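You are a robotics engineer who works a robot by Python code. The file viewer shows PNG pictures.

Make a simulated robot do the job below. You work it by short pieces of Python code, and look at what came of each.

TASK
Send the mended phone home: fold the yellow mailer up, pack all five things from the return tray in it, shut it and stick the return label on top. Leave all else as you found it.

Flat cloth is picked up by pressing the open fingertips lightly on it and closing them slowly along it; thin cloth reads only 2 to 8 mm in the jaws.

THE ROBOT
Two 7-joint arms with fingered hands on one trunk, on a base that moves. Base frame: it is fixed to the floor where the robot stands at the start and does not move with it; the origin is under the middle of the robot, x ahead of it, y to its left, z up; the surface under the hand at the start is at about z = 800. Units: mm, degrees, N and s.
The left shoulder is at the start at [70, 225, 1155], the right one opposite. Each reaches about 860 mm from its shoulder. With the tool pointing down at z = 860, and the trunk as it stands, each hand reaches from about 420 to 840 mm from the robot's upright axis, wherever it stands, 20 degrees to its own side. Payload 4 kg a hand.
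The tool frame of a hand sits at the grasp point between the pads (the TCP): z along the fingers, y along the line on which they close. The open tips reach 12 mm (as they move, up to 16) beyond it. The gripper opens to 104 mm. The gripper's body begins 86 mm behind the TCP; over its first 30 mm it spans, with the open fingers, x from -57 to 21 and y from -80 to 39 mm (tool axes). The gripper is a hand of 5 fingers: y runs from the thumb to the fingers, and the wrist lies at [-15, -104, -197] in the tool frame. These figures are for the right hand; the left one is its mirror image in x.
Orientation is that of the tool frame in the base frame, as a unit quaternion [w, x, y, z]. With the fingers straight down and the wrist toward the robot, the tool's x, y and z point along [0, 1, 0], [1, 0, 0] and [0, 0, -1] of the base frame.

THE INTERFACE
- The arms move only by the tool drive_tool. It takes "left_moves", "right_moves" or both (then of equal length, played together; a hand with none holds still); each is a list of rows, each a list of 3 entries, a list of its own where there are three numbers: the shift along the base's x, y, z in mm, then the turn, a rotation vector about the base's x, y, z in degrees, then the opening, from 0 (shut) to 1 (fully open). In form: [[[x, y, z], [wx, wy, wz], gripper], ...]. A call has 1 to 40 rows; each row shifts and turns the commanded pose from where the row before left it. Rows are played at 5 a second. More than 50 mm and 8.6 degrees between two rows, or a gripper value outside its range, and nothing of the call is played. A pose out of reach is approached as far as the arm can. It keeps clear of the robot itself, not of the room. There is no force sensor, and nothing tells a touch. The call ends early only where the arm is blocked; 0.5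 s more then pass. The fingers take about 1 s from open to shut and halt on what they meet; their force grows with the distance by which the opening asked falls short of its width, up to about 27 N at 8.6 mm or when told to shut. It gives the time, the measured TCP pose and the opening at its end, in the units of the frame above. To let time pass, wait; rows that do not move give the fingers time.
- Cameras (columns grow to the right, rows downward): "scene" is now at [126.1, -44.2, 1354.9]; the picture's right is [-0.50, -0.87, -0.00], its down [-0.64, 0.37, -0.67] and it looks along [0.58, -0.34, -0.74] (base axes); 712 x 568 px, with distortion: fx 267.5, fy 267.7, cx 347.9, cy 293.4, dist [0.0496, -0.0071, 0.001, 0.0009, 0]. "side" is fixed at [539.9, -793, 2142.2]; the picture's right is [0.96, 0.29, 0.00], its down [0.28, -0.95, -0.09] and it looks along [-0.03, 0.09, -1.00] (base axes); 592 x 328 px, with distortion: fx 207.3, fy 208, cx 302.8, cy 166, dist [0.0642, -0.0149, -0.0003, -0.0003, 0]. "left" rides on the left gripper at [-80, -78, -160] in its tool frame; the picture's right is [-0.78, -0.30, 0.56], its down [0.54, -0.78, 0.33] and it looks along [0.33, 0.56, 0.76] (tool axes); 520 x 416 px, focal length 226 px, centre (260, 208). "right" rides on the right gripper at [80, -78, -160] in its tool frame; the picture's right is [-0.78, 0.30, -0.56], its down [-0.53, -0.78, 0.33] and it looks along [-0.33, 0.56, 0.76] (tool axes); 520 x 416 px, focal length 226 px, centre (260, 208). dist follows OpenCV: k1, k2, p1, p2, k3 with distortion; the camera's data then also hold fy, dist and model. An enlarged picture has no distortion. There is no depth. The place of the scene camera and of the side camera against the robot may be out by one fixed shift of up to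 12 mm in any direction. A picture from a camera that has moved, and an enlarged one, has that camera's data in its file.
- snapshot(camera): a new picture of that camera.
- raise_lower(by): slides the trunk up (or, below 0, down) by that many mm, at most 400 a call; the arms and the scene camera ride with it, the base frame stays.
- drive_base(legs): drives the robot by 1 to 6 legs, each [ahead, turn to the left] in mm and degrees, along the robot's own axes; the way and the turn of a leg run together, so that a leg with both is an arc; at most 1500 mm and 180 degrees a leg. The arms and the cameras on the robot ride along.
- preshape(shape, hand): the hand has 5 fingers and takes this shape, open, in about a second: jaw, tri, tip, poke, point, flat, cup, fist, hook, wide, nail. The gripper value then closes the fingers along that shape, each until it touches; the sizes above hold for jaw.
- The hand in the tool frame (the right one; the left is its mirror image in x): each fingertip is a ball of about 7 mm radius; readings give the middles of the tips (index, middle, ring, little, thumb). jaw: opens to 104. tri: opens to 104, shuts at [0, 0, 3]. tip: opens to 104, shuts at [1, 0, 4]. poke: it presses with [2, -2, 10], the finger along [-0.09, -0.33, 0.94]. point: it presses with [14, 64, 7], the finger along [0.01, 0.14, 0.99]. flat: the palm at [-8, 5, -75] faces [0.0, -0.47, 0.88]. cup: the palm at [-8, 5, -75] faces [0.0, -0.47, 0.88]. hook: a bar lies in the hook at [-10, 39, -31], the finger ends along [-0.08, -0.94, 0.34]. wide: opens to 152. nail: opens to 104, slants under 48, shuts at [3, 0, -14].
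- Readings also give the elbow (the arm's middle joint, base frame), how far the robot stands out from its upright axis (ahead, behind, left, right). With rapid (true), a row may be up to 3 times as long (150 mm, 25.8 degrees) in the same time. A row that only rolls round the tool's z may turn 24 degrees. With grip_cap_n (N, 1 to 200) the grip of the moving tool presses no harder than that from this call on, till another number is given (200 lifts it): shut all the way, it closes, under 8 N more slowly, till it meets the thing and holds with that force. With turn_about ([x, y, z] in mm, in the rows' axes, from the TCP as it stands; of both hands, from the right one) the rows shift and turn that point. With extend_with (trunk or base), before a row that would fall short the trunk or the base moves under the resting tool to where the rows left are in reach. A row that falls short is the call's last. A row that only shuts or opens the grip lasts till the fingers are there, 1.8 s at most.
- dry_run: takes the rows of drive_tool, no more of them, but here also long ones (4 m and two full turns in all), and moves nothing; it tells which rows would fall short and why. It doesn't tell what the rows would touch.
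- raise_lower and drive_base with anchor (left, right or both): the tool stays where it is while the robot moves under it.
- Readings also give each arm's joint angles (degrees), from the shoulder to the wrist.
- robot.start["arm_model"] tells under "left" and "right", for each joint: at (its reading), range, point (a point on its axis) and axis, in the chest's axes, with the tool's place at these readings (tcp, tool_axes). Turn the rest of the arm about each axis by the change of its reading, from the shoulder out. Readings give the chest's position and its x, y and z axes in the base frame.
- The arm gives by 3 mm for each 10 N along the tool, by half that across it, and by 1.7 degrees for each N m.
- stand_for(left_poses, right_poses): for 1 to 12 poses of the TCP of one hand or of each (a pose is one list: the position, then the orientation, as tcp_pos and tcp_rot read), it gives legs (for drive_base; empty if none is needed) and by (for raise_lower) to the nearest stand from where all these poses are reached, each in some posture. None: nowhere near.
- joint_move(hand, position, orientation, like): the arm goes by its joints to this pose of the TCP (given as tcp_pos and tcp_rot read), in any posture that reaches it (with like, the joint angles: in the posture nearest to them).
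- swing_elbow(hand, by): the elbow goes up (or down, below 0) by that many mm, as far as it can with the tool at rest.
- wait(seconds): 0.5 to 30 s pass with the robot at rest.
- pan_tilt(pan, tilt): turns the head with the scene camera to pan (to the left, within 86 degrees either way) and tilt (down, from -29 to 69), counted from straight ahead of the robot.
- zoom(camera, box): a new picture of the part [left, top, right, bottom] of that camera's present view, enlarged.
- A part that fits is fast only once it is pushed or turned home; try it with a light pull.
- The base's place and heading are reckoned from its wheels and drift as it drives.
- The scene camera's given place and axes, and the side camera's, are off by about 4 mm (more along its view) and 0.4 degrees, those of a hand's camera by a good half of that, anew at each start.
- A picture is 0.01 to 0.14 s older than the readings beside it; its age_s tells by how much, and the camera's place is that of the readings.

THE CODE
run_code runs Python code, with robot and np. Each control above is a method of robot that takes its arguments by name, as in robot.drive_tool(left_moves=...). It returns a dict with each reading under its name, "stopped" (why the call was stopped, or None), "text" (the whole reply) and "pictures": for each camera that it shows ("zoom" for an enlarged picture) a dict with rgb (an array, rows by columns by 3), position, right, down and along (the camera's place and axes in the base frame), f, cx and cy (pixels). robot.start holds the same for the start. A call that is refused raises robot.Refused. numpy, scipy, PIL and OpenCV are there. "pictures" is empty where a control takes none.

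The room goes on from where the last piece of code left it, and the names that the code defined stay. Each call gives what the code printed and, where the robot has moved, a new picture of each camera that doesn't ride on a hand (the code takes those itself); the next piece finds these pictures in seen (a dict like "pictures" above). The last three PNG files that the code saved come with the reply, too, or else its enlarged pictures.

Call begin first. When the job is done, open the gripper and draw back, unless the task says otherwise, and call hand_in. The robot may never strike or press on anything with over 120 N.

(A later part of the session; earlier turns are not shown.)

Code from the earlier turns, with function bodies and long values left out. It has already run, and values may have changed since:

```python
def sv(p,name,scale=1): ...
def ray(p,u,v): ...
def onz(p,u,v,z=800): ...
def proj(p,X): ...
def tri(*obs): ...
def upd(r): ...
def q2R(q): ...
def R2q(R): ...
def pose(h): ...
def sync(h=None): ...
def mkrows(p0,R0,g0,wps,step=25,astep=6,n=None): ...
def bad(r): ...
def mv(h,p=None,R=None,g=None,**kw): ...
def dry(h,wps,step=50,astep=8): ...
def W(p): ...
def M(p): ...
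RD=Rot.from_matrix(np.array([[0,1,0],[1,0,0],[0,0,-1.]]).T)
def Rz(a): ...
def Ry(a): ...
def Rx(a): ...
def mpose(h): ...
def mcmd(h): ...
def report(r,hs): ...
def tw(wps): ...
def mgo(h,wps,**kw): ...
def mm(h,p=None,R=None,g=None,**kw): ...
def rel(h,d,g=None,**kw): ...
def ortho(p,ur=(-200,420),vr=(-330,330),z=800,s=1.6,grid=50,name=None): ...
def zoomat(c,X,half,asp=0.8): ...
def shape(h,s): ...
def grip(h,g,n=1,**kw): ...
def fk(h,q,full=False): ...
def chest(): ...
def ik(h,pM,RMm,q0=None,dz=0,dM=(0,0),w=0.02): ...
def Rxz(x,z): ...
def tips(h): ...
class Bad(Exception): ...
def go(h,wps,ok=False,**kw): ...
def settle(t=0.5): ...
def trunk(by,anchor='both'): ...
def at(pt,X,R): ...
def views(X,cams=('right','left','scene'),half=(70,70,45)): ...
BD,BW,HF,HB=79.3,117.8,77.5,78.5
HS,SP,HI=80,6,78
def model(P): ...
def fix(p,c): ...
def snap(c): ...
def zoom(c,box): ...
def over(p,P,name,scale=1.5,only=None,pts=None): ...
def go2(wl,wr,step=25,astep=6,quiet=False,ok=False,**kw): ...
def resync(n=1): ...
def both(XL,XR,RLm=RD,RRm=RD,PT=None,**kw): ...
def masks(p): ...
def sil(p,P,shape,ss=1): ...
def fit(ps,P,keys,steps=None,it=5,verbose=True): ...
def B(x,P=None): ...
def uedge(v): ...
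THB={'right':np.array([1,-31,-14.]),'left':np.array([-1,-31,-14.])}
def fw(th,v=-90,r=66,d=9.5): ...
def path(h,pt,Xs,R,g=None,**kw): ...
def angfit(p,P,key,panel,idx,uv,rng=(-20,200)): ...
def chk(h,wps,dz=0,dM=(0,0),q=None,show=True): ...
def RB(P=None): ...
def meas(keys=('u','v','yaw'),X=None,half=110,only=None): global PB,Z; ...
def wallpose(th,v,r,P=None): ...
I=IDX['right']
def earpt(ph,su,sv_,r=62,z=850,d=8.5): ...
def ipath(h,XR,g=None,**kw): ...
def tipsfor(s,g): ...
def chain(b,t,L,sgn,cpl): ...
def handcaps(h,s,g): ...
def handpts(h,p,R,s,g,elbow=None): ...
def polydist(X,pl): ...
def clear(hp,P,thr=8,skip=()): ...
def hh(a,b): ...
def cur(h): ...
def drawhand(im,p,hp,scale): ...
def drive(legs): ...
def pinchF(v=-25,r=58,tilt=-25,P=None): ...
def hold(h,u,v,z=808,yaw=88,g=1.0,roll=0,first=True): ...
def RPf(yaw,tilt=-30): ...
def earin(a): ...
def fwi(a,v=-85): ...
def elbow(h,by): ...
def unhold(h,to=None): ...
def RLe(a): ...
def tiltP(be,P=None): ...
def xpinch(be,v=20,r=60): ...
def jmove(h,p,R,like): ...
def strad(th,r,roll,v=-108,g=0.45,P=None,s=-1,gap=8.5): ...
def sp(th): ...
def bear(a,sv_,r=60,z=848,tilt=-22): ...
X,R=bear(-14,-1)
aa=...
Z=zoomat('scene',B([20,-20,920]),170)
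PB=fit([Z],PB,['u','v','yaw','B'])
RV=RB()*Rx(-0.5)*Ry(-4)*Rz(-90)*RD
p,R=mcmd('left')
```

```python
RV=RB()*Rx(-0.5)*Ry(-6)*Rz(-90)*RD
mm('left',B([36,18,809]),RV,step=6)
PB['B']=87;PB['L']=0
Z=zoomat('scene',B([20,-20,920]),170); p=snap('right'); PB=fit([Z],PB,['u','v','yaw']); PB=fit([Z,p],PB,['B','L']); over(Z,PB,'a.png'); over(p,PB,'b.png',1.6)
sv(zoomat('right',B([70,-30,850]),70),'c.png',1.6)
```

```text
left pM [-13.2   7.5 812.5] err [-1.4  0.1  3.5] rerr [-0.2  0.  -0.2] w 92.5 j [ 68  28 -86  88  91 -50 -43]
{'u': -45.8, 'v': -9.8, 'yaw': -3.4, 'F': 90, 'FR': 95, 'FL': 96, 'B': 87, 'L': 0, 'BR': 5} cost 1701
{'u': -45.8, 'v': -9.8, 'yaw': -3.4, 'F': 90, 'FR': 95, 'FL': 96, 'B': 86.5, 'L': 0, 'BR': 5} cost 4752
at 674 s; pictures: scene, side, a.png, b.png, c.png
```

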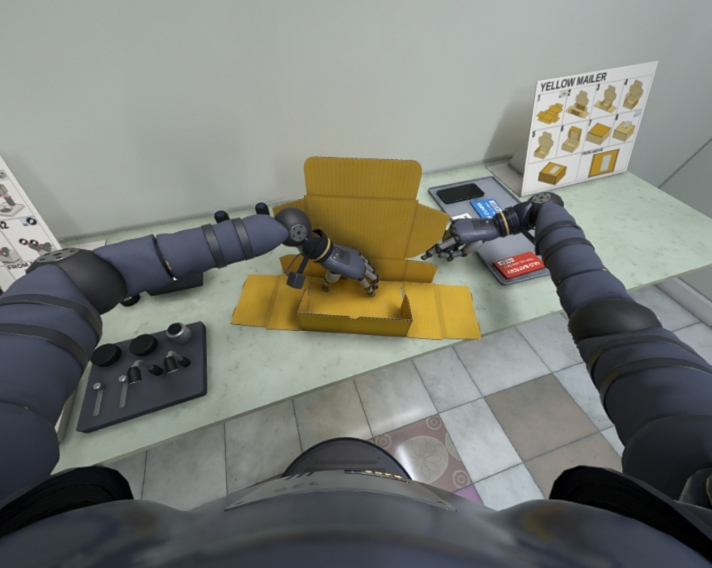

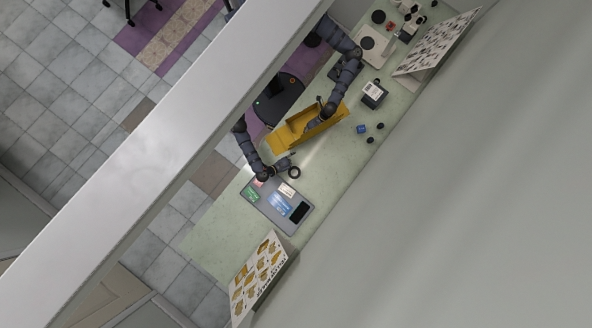

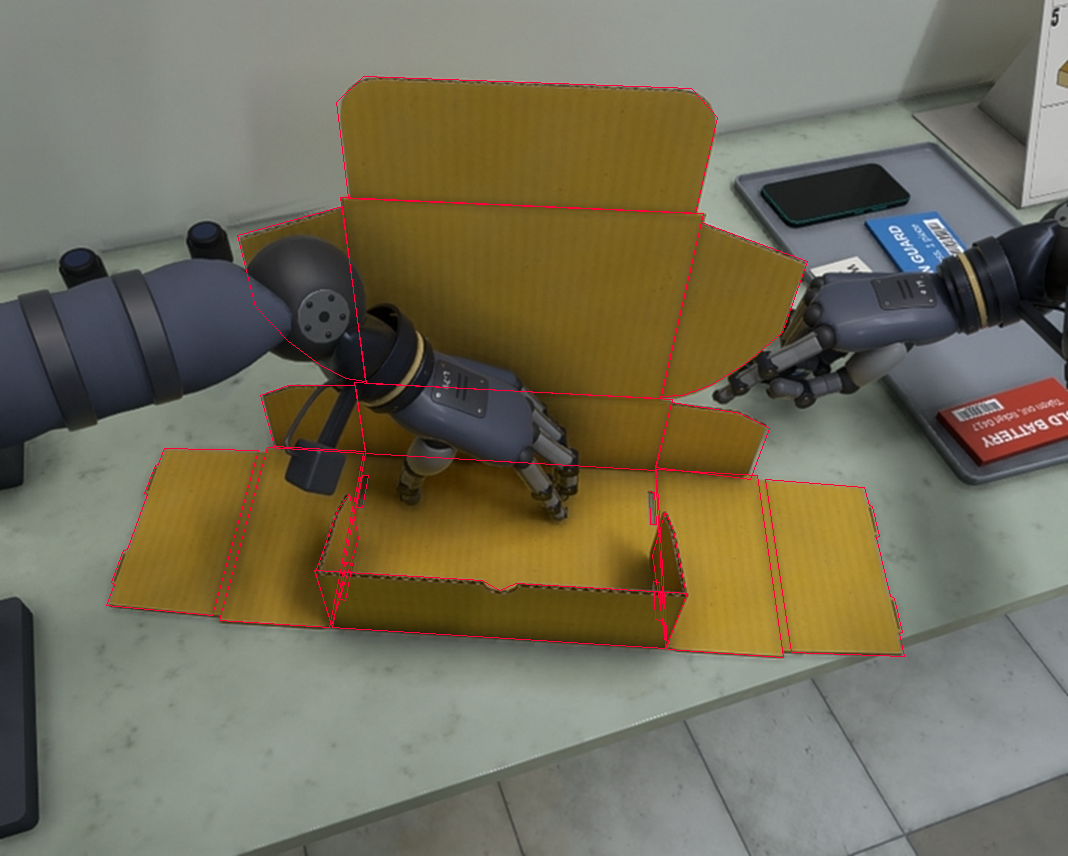

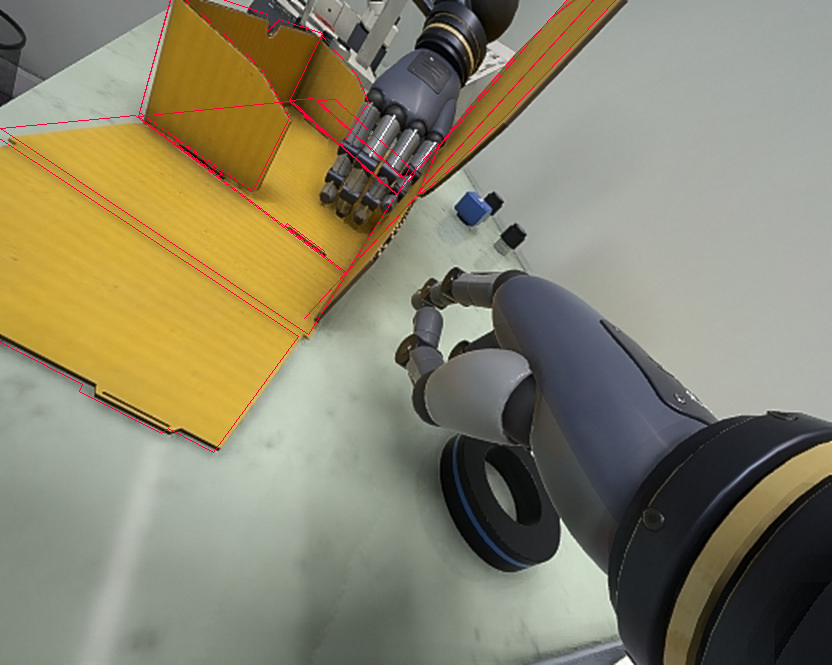

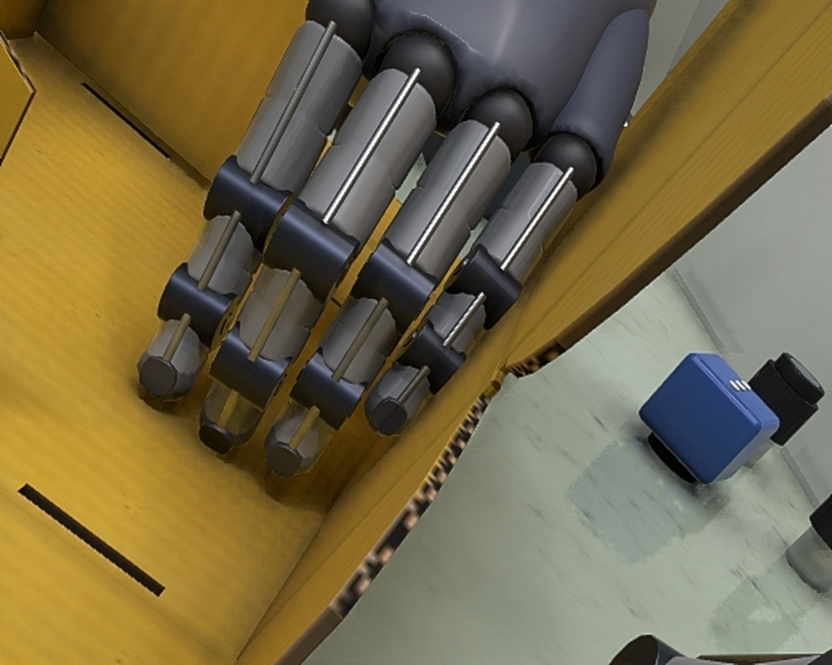

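```python
def bear(a,sv_,r=63,z=836,tilt=-18): return earpt(a,1,sv_,r=r,z=z),RPf(-sv_*np.interp(a,[0,60,120],[93,90,68]),tilt)
ipath('right',[bear(a,-1) for a in (-15,0,12,24,36)],step=12,astep=5)
PB['BR']=34
Z=zoomat('scene',B([20,-60,850]),100); over(Z,PB,'a.png'); over(snap('right'),PB,'b.png',1.6)
```

```text
right pM [   6.3 -245.8  818.1] err [1.7 0.5 0.5] rerr [-0.2 -0.2  0. ] w 96.1 j [ 35  43 -27  73 103 -85 -81]
at 679 s; pictures: scene, side, a.png, b.png
```

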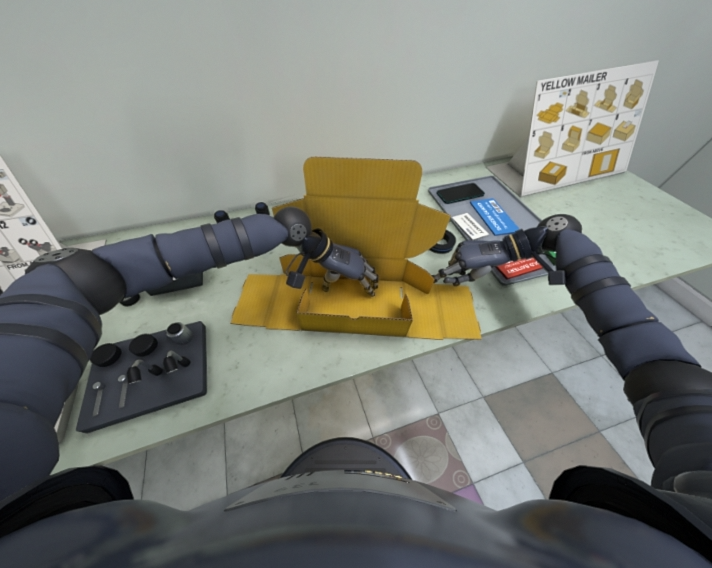

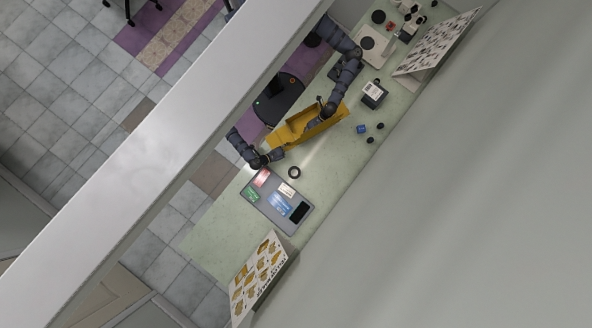

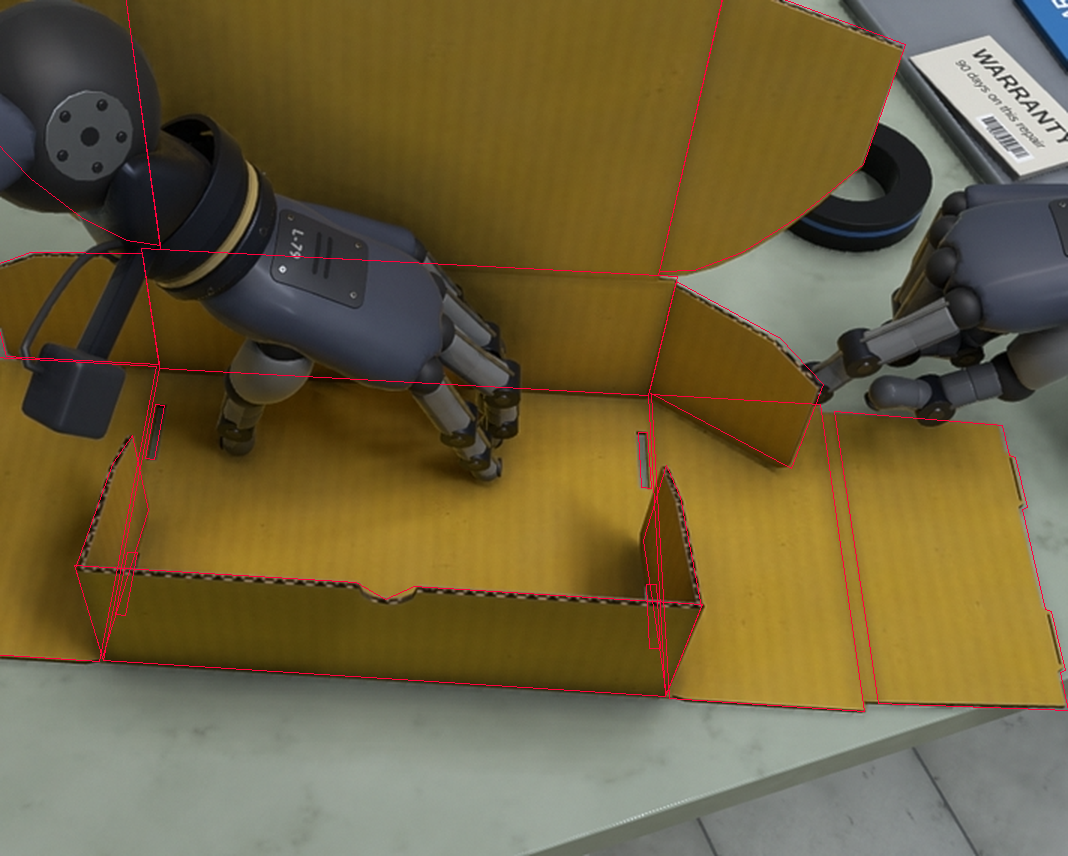

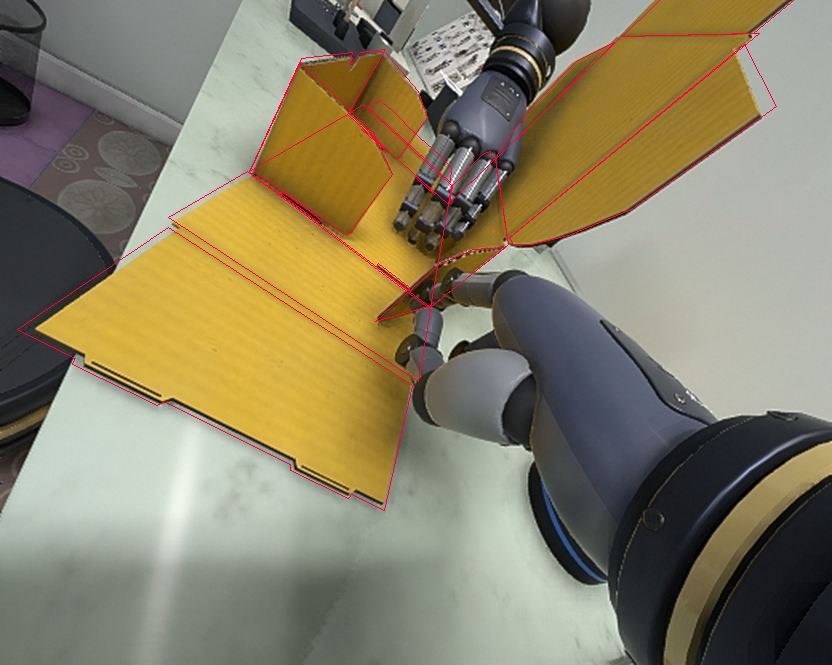

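```python
def bear(a,sv_,z=836,tilt=-18): return earpt(a,1,sv_,r=np.interp(a,[40,90],[63,56]),z=np.interp(a,[40,90],[z,z+8])),RPf(-sv_*np.interp(a,[0,60,120],[93,90,76]),tilt)
for a in (90,105,119):
    X,R=bear(a,-1); hp=handpts('right',at(I,X,R),R,'point',1); print(hh(hp,cur('left')),clear(hp,dict(PB,BR=a),8))
ipath('right',[bear(a,-1) for a in (50,64,78,92,104,113,119)],step=12,astep=5)
upd(robot.wait(seconds=25))
ipath('right',[bear(a,-1) for a in (105,90,75)],step=12,astep=5)
PB['BR']=95
Z=zoomat('scene',B([20,-60,850]),100); over(Z,PB,'a.png'); over(snap('right'),PB,'b.png',1.6)
```

```text
(66, 'index', 'middleM') [(0, 'BR', 'index')]
(52, 'index', 'middleM') [(1, 'BR', 'index')]
(38, 'index', 'middleM') [(2, 'BR', 'index')]
right pM [ -27.8 -170.2  826.6] err [2.1 0.1 1. ] rerr [-0.2 -0.2  0. ] w 0.0 j [ 22  46 -26 100  93 -62 -55]
right pM [ -18.4 -212.3  822.6] err [ 3.8  0.7 -0.6] rerr [-0.  -0.1  0.2] w 0.0 j [ 27  46 -25  87 102 -75 -71]
at 712 s; pictures: scene, side, a.png, b.png
```

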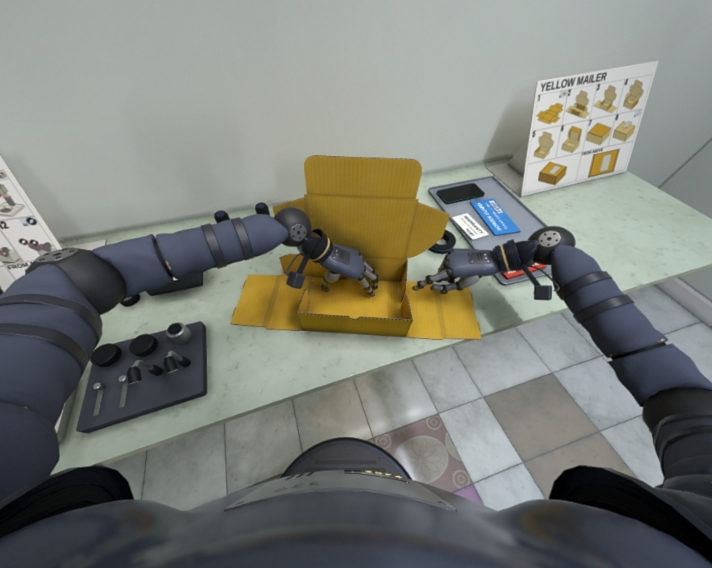

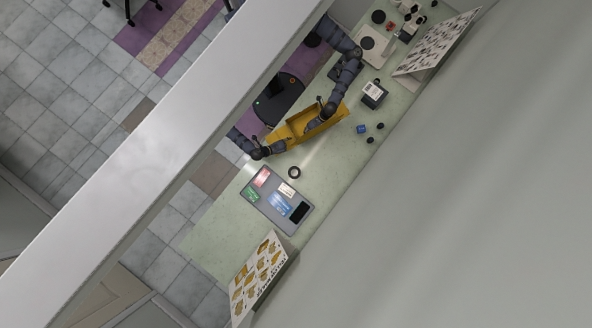

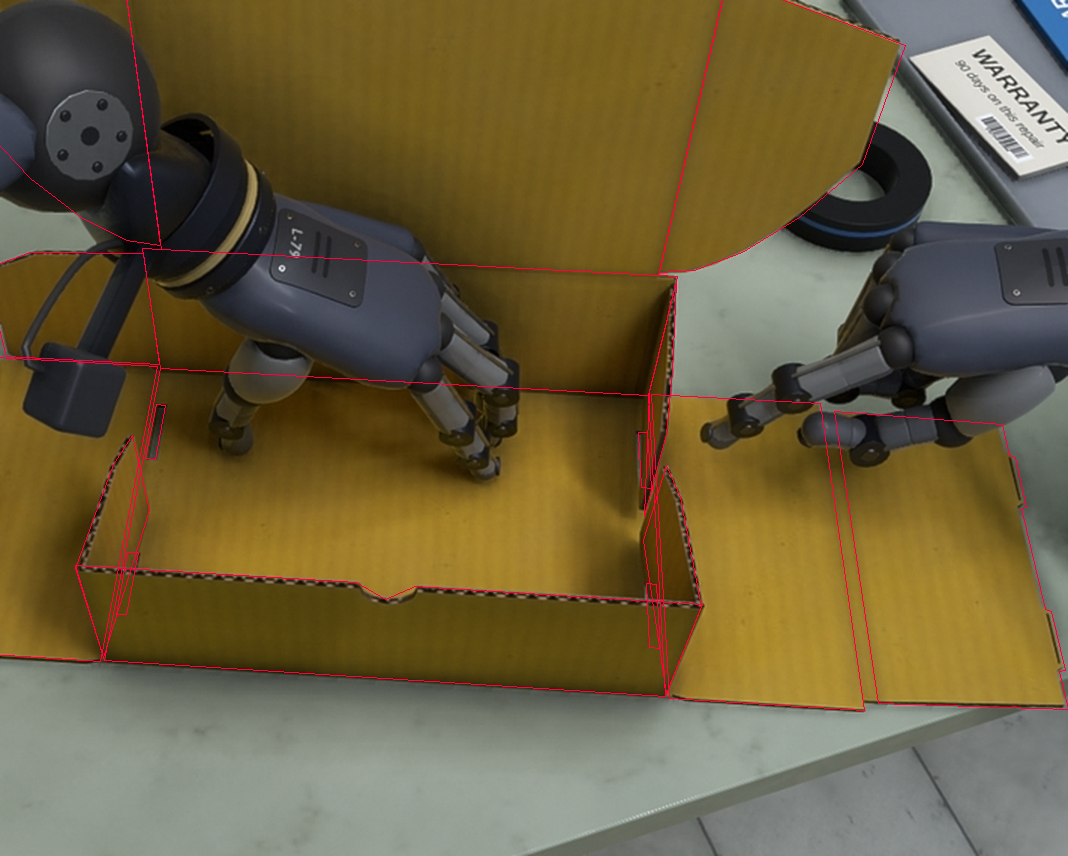

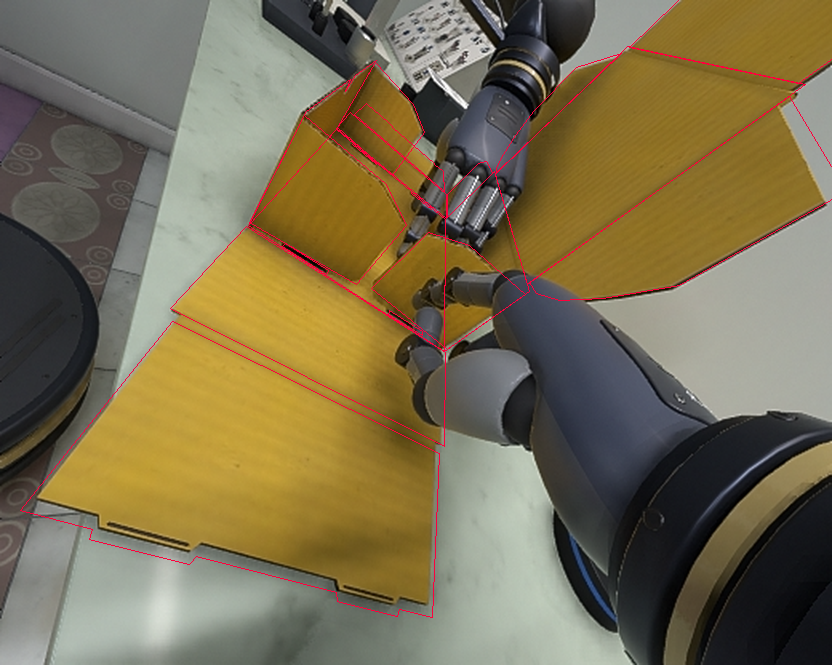

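```python
p,R=mcmd('left')
mgo('left',[(p+[-3,0,12],None,None),(B([12,45,824]),RB()*Ry(-6)*Rz(-90)*RD,0.9)],step=8)
e=B([75,-245,0]); Rr=RPf(60,-5)
ipath('right',[([e[0]+18,e[1],850],Rr),([e[0]+18,e[1],814],Rr)],step=20)
upd(robot.wait(seconds=0.5)); print(mpose('right')[0]-mcmd('right')[0]); sync('right')
ipath('right',[([e[0]+18,e[1],803.5],Rr),([e[0]+5,e[1],803.5],Rr),([e[0]-14,e[1],803.5],Rr)],step=6)
print(tips('right')[0])
ipath('right',[([e[0]-5,e[1],806],Rr),([e[0]-5,e[1]-30,900],Rr)],step=25)
PB['yaw']=-7;PB['B']=90
Z=zoomat('scene',B([20,-20,920]),175); PB=fit([Z],PB,['u','v','yaw','B']); over(Z,PB,'a.png')
c=B([-73.5,-283,0]);print(c,uedge(c[1]))
```

```text
left pM [-29.4  35.1 823.8] err [ 1.8  0.7 -0.2] rerr [ 0.1 -0.1 -0.2] w 96.4 j [ 69  33 -85  96  90 -52 -41]
right pM [  12.  -316.8  808.7] err [ 2.2  1.6 -0.8] rerr [-0.   0.3  0.2] w 0.0 j [ 25  54 -24  88  89 -65 -50]
[ 2.12  1.5  -0.85]
right pM [ -21.4 -319.1  801.5] err [ 0.8 -0.8  2.5] rerr [-0.1 -0.2  0.2] w 96.0 j [ 17  60 -22  95  91 -60 -49]
[   0.77 -260.81  807.32]
right pM [ -11.2 -348.5  899.4] err [ 1.9 -0.1  3.9] rerr [-0.1 -0.2  0.2] w 96.0 j [ 26  65 -18  95  97 -70 -46]
{'u': -51.5, 'v': -7.2, 'yaw': -6.1, 'F': 90, 'FR': 95, 'FL': 96, 'B': 89.0, 'L': 0, 'BR': 95} cost 1584
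[-154.48 -280.9     0.  ] -123.2520452319783
at 722 s; pictures: scene, side, a.png
```

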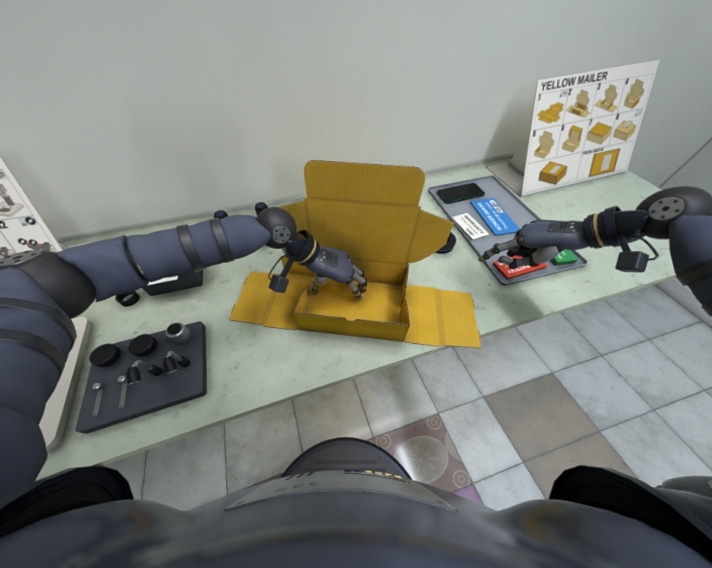

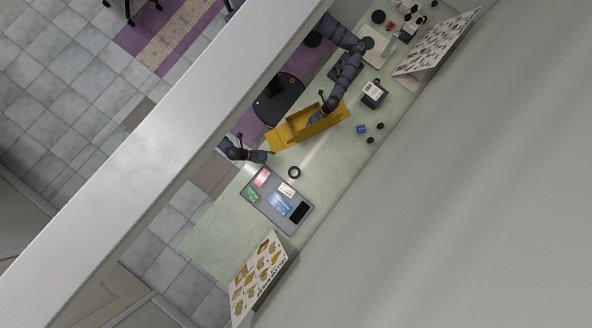

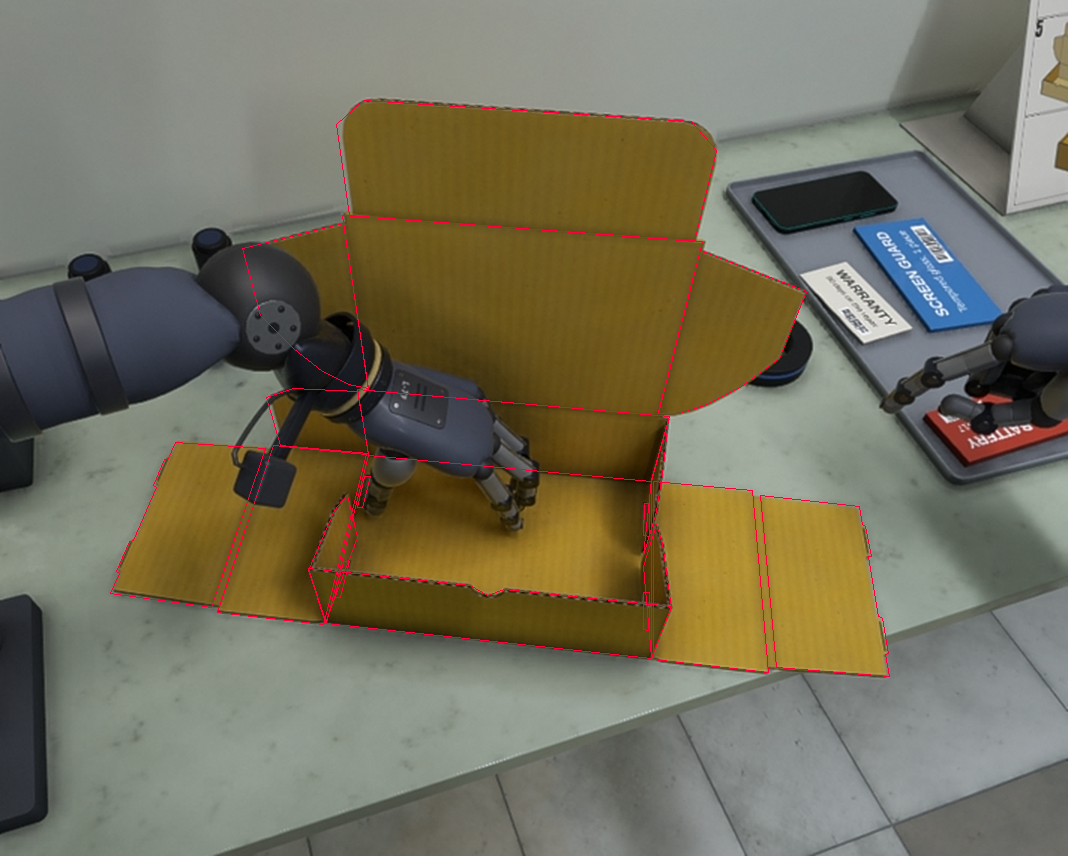

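```python
RV=RB()*Rx(-0.5)*Ry(-6)*Rz(-90)*RD
mm('left',B([22,45,824]),RV,0.9,step=8,quiet=True)
upd(robot.wait(seconds=0.5)); sync('left')
mgo('left',[(B([22,45,808.5]),RV,None),(B([36,45,808.5]),RV,None)],step=6)
shape('right','nail')
def side(al,I_,r,s,u,d=9.5):
    # point at distance r along the inner panel, offset d on the outer face; s=-1 right, +1 left
    a=np.radians(al);h=np.radians(al+I_/2);b=np.radians(al+I_)
    w=HS*np.cos(a)+SP*np.cos(h)+r*np.cos(b)+d*np.sin(b); z=HS*np.sin(a)+SP*np.sin(h)+r*np.sin(b)-d*np.cos(b)
    return B([u,s*(BW+1.5+w),801+z])
def A0(al,s):
    return at(THB['right' if s<0 else 'left'],side(al,0.3*al,66,s,np.interp(al,[12,45],[-62,-35])),Rq(al,s)),Rq(al,s),0.45
def Rq(al,s): return RPf(-s*np.interp(al,[10,45],[62,85]),np.interp(al,[0,60,90],[-30,-30,-22]))
q=None
for al in (-1,10,25,45,65,80,90):
    p,R,g=A0(al,-1); q,e,pts=ik('right',p,R,q); hp=handpts('right',p,R,'nail',g,pts[0])
    print(al,q,e,hh(hp,cur('left')),clear(hp,dict(PB,SR=max(al,0),IR=0.3*max(al,0)),6))
```

```text
left pM [-10.7  32.3 813.4] err [ 0.3 -1.4  4.9] rerr [-0.4 -0.1  0.2] w 92.7 j [ 68  31 -85  89  95 -52 -50]
-1 [-22.  42.   9. 112. 102. -51. -70.] 0.0 (194, 'indexP', 'middleP') [(3, 'IR', 'thumbP'), (5, 'IR', 'thumb')]
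10 [-23.  45.  12. 116. 102. -51. -64.] 0.0 (193, 'indexM', 'middleP') [(2, 'IR', 'thumb'), (5, 'IR', 'thumbP')]
25 [-14.  50.   9. 116. 108. -59. -63.] 0.0 (184, 'indexM', 'middleP') [(2, 'IR', 'thumb')]
45 [  6.  51.  -2. 113. 111. -70. -59.] 0.0 (171, 'indexM', 'middleP') [(1, 'IR', 'thumb')]
65 [ 16.  48. -10. 118. 103. -68. -47.] 0.0 (137, 'indexM', 'palm') [(1, 'IR', 'thumb')]
80 [ 24.  43. -19. 120.  93. -69. -36.] 0.0 (104, 'indexM', 'palm') [(1, 'IR', 'thumb')]
90 [ 29.  39. -24. 121.  86. -70. -30.] 0.0 (82, 'indexM', 'palm') [(0, 'IR', 'thumb')]
at 726 s; pictures: scene, side
```

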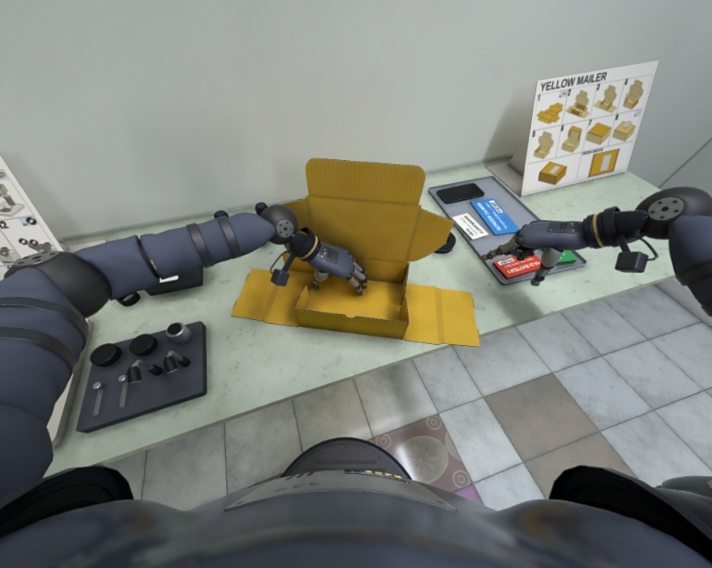

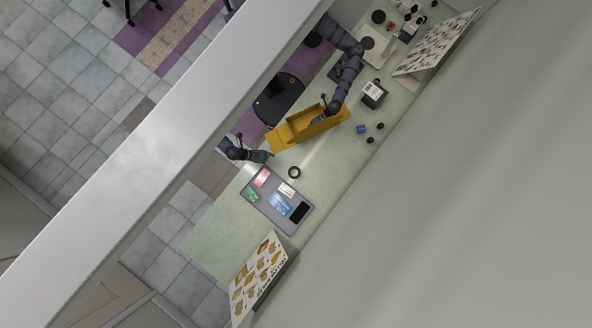

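```python
PB['B']=87
Z=zoomat('scene',B([20,-20,920]),175); PB=fit([Z],PB,['u','v','yaw','B'])
p,R,g=A0(-1,-1); fwd=RB().apply(Rz(62).apply([1,0,0]))
mgo('right',[(p-fwd*32+[0,0,110],R,0.45),(p-fwd*32+[0,0,30],R,0.45)],step=25,astep=7)
upd(robot.wait(seconds=0.5)); print(mpose('right')[0]-mcmd('right')[0]); sync('right')
mgo('right',[(p-fwd*32,R,0.45),(p,R,0.45)],step=12)
over(snap('right'),PB,'b.png',1.6)
mgo('right',[A0(a,-1) for a in (3,7,12,18,25)],step=14,astep=5)
PB['SR']=25;PB['IR']=7
Z=zoomat('scene',B([0,-100,850]),130); over(Z,PB,'a.png'); over(snap('right'),PB,'c.png',1.6)
```

```text
{'u': -45.8, 'v': -7.5, 'yaw': -7.2, 'F': 90, 'FR': 95, 'FL': 96, 'B': 89.0, 'L': 0, 'BR': 95} cost 1539
right pM [-139.3 -270.1  823.6] err [ 0.  -2.4  1.7] rerr [-0.  -0.2 -0.5] w 46.6 j [-32  49  17 116 110 -48 -71]
[ 0.18 -2.39  1.84]
right pM [-120.1 -240.6  792.2] err [0.8 1.  0.3] rerr [-0.1 -0.3  0.1] w 46.6 j [-23  47   6 112 106 -45 -71]
right pM [-115.  -224.5  870.5] err [-1.4  2.2  2. ] rerr [-0.2 -0.2  0.1] w 47.7 j [-16  56   6 117 111 -52 -64]
at 733 s; pictures: scene, side, b.png, a.png, c.png
```

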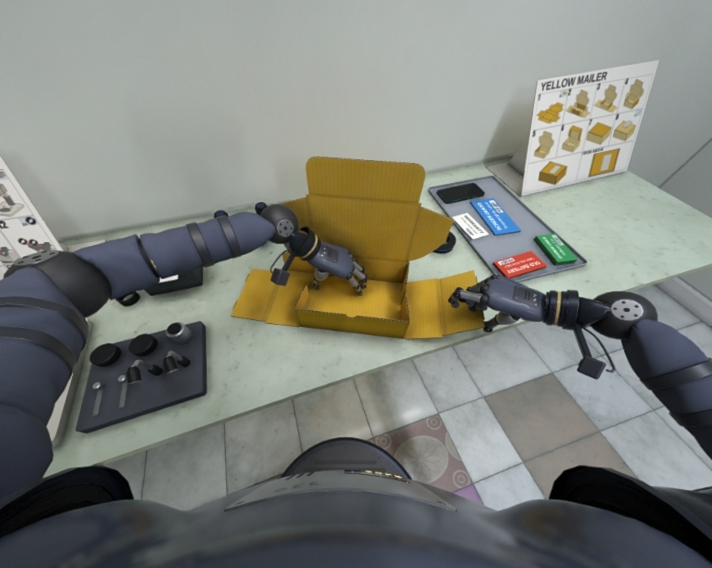

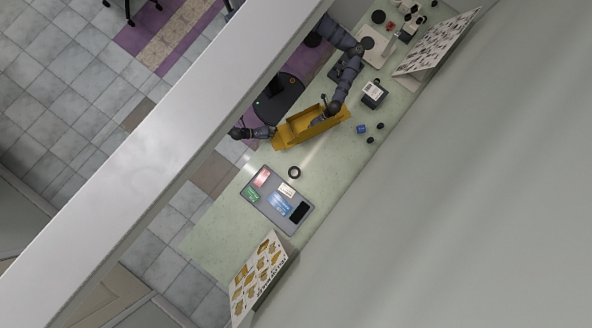

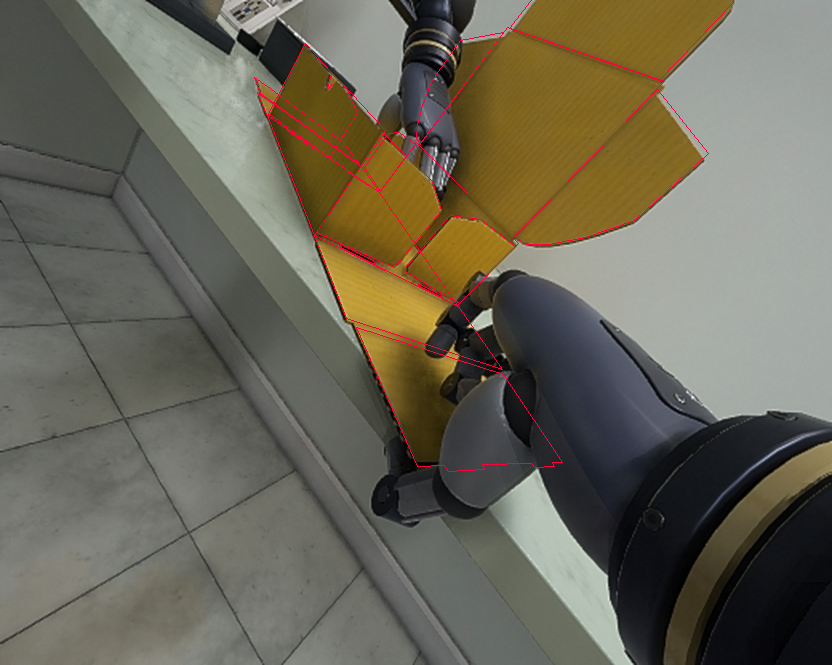

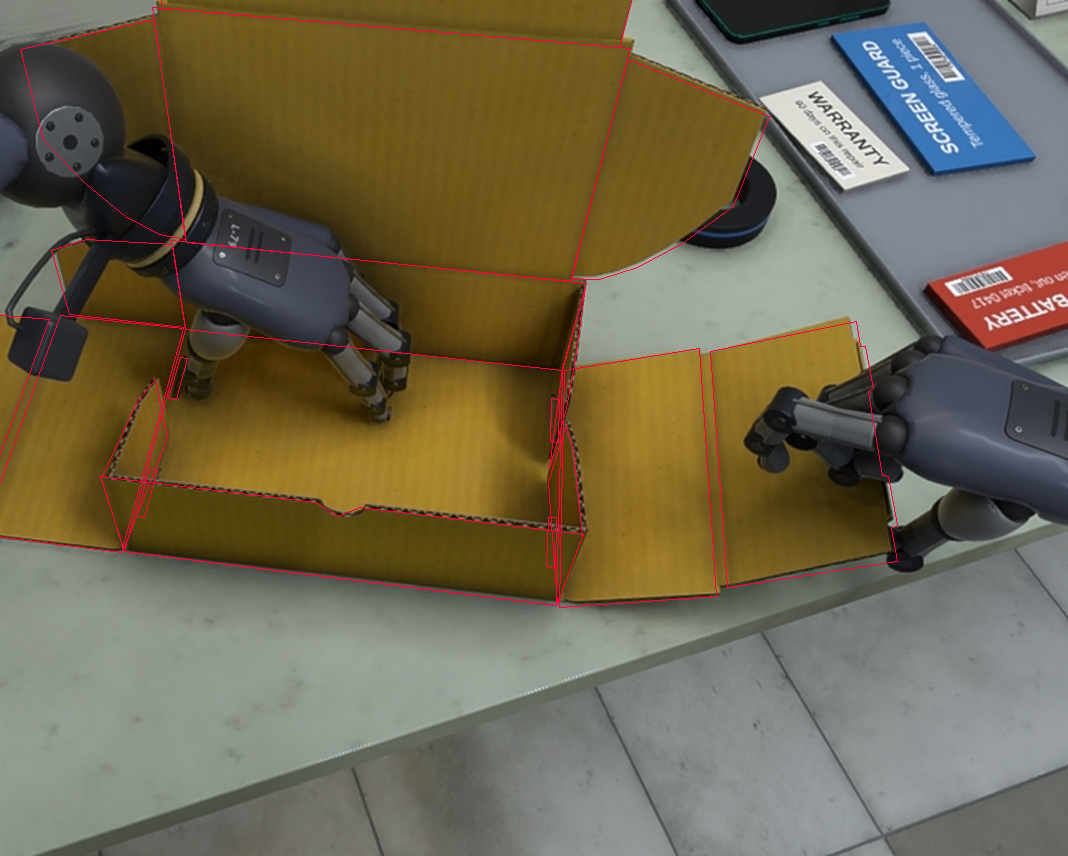

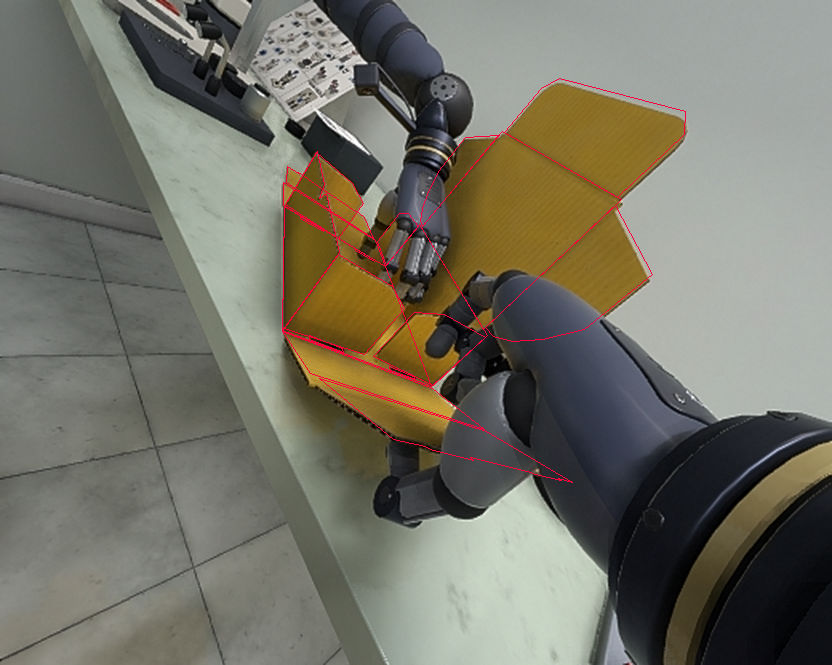

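```python
mgo('right',[A0(a,-1) for a in (32,39,46,53,60)],step=18,astep=6)
PB['SR']=60;PB['IR']=18
Z=zoomat('scene',B([0,-100,850]),110); over(Z,PB,'a.png')
if np.linalg.norm(mpose('right')[0]-mcmd('right')[0])<5:
    mgo('right',[A0(a,-1) for a in (66,72,78,84,89)],step=14,astep=6)
    PB['SR']=89;PB['IR']=27
    Z=zoomat('scene',B([0,-100,850]),110); over(Z,PB,'b.png'); over(snap('right'),PB,'c.png',1.6)
```

```text
right pM [ -95.4 -153.   941.6] err [ 0.1  0.3 -0.2] rerr [-0.1 -0.1  0.1] w 46.6 j [ 14  54 -12 117 109 -62 -51]
right pM [-83.8 -67.2 949.4] err [0.9 1.5 0.2] rerr [0.1 0.1 0.3] w 47.5 j [ 33  45 -31 120  90 -63 -30]
at 738 s; pictures: scene, side, a.png, b.png, c.png
```

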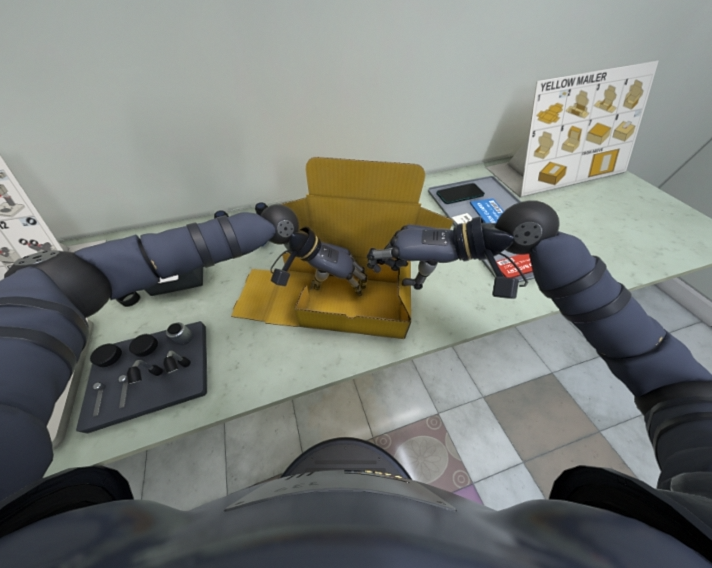

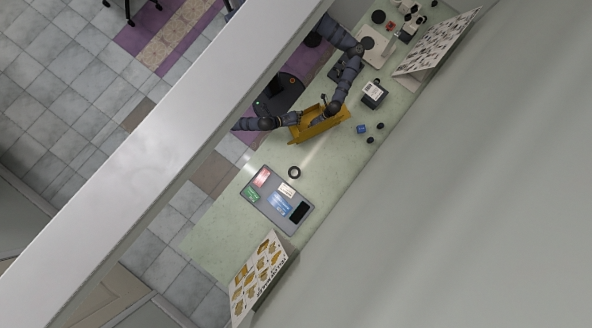

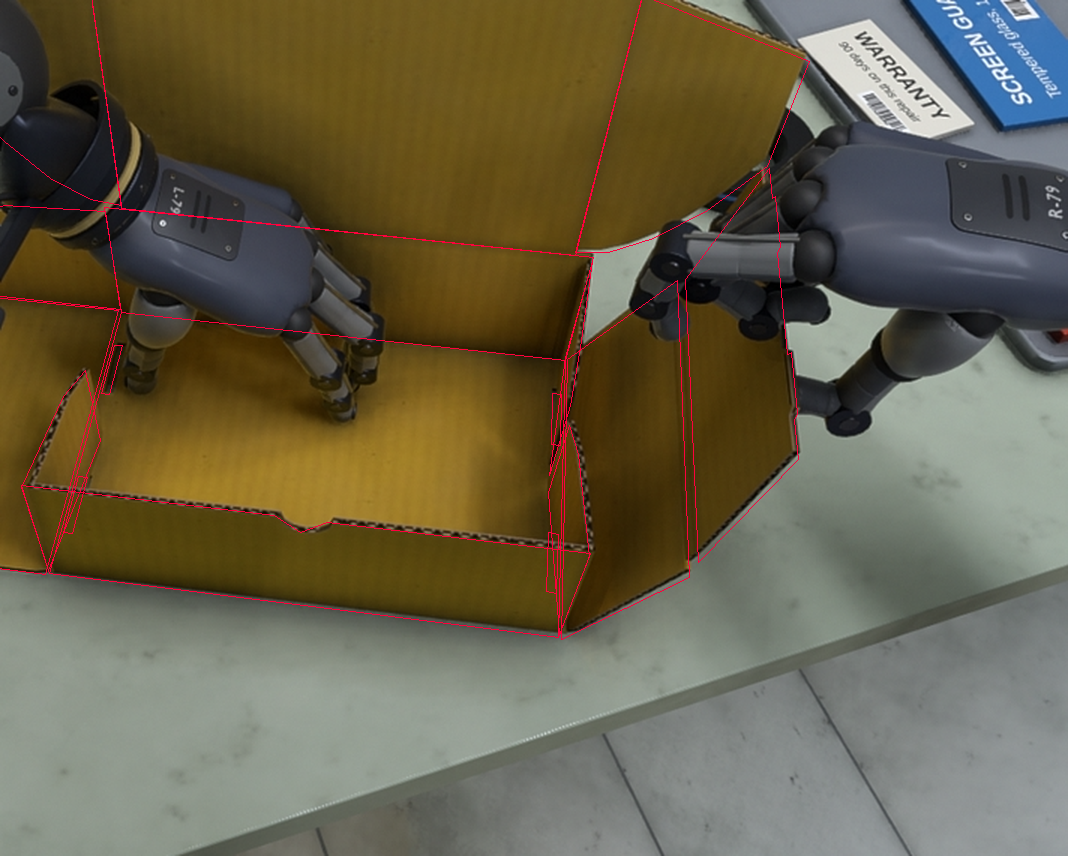

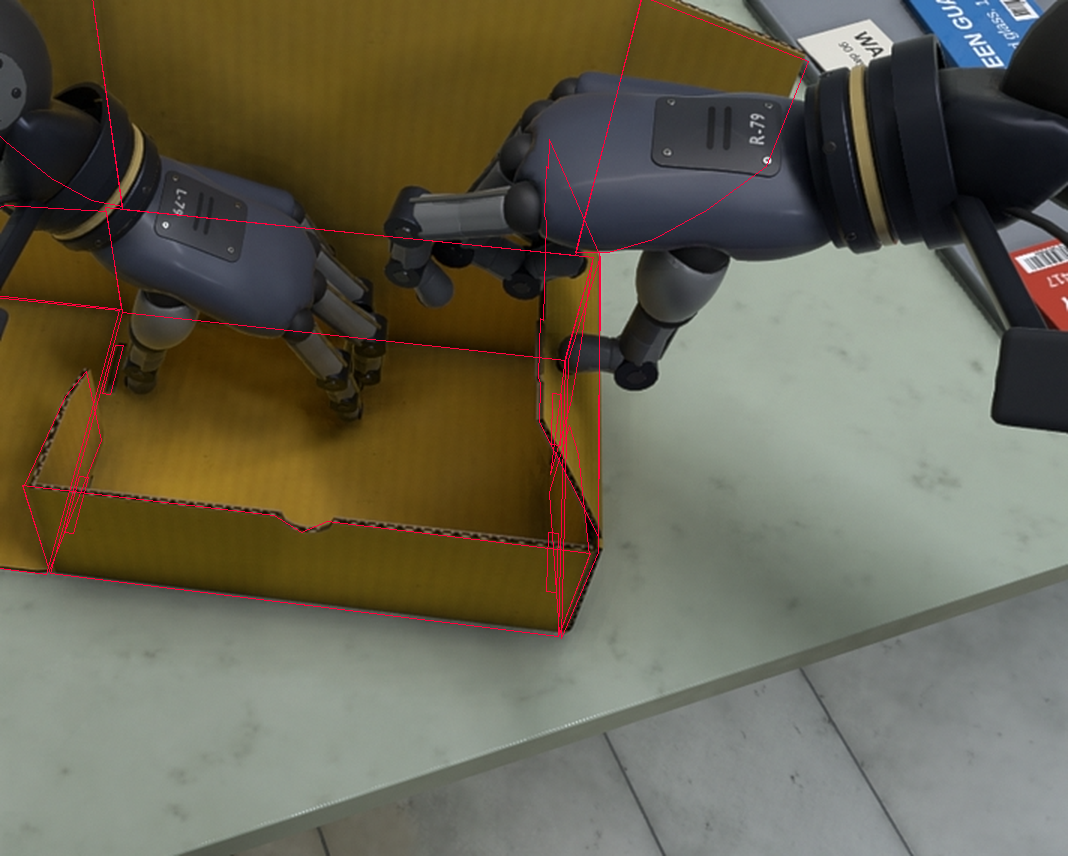

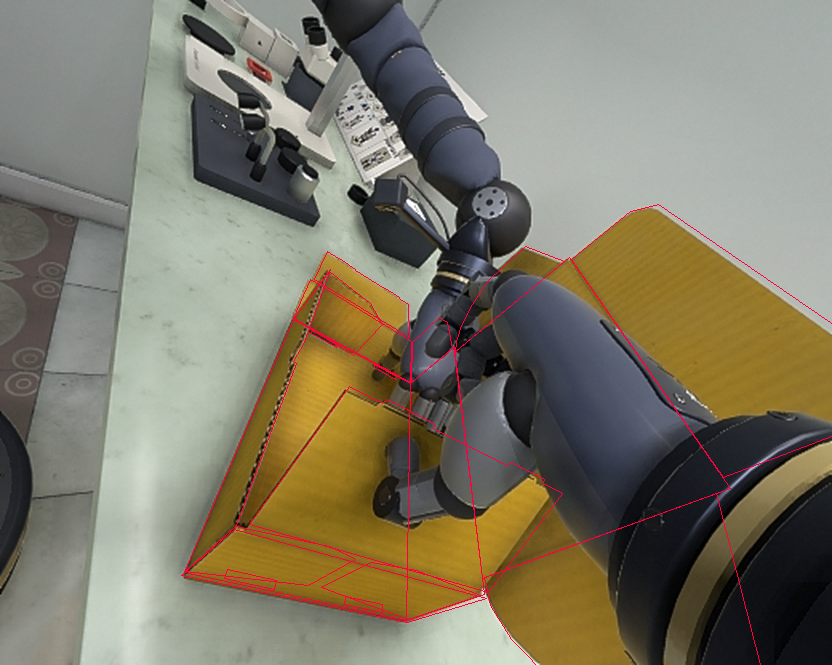

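```python
def A1(I_,s,r=62):
    R=RPf(-s*85,np.interp(I_,[27,70],[-22,-20])); return at(THB['right' if s<0 else 'left'],side(90,I_,r,s,-35),R),R,0.45
for I_ in (40,55,68):
    p,R,g=A1(I_,-1); hp=handpts('right',p,R,'nail',g); print(I_,hh(hp,cur('left')),clear(hp,dict(PB,SR=90,IR=I_),6))
mgo('right',[A1(a,-1) for a in (36,46,56,66)],step=12,astep=6)
upd(robot.wait(seconds=25))
PB['SR']=90;PB['IR']=66
Z=zoomat('scene',B([0,-100,850]),110); over(Z,PB,'b.png')
p,R=mcmd('right'); out=RB().apply([0,-1,0])
mgo('right',[A1(50,-1),A1(35,-1),(A1(35,-1)[0]+out*25+[0,0,35],None,None),(A1(35,-1)[0]+out*90+[0,0,75],None,None)],step=15)
PB['SR']=68;PB['IR']=35
Z=zoomat('scene',B([0,-100,850]),110); over(Z,PB,'a.png'); over(snap('right'),PB,'c.png',1.6)
```

```text
40 (67, 'index', 'palm') [(0, 'IR', 'thumb')]
55 (53, 'index', 'palm') [(0, 'IR', 'thumb')]
68 (41, 'index', 'palm') [(0, 'IR', 'thumb'), (3, 'IR', 'thumbP')]
right pM [-81.7 -32.7 917.1] err [-1.5  0.3 -0.4] rerr [-0.2 -0.2  0.6] w 45.3 j [ 34  39 -37 118  81 -63 -27]
right pM [ -93.8 -147.5 1016. ] err [ 1.   0.9 -0.4] rerr [-0.3 -0.3  0.3] w 47.4 j [ 34  56 -19 120 106 -70 -33]
at 768 s; pictures: scene, side, b.png, a.png, c.png
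```

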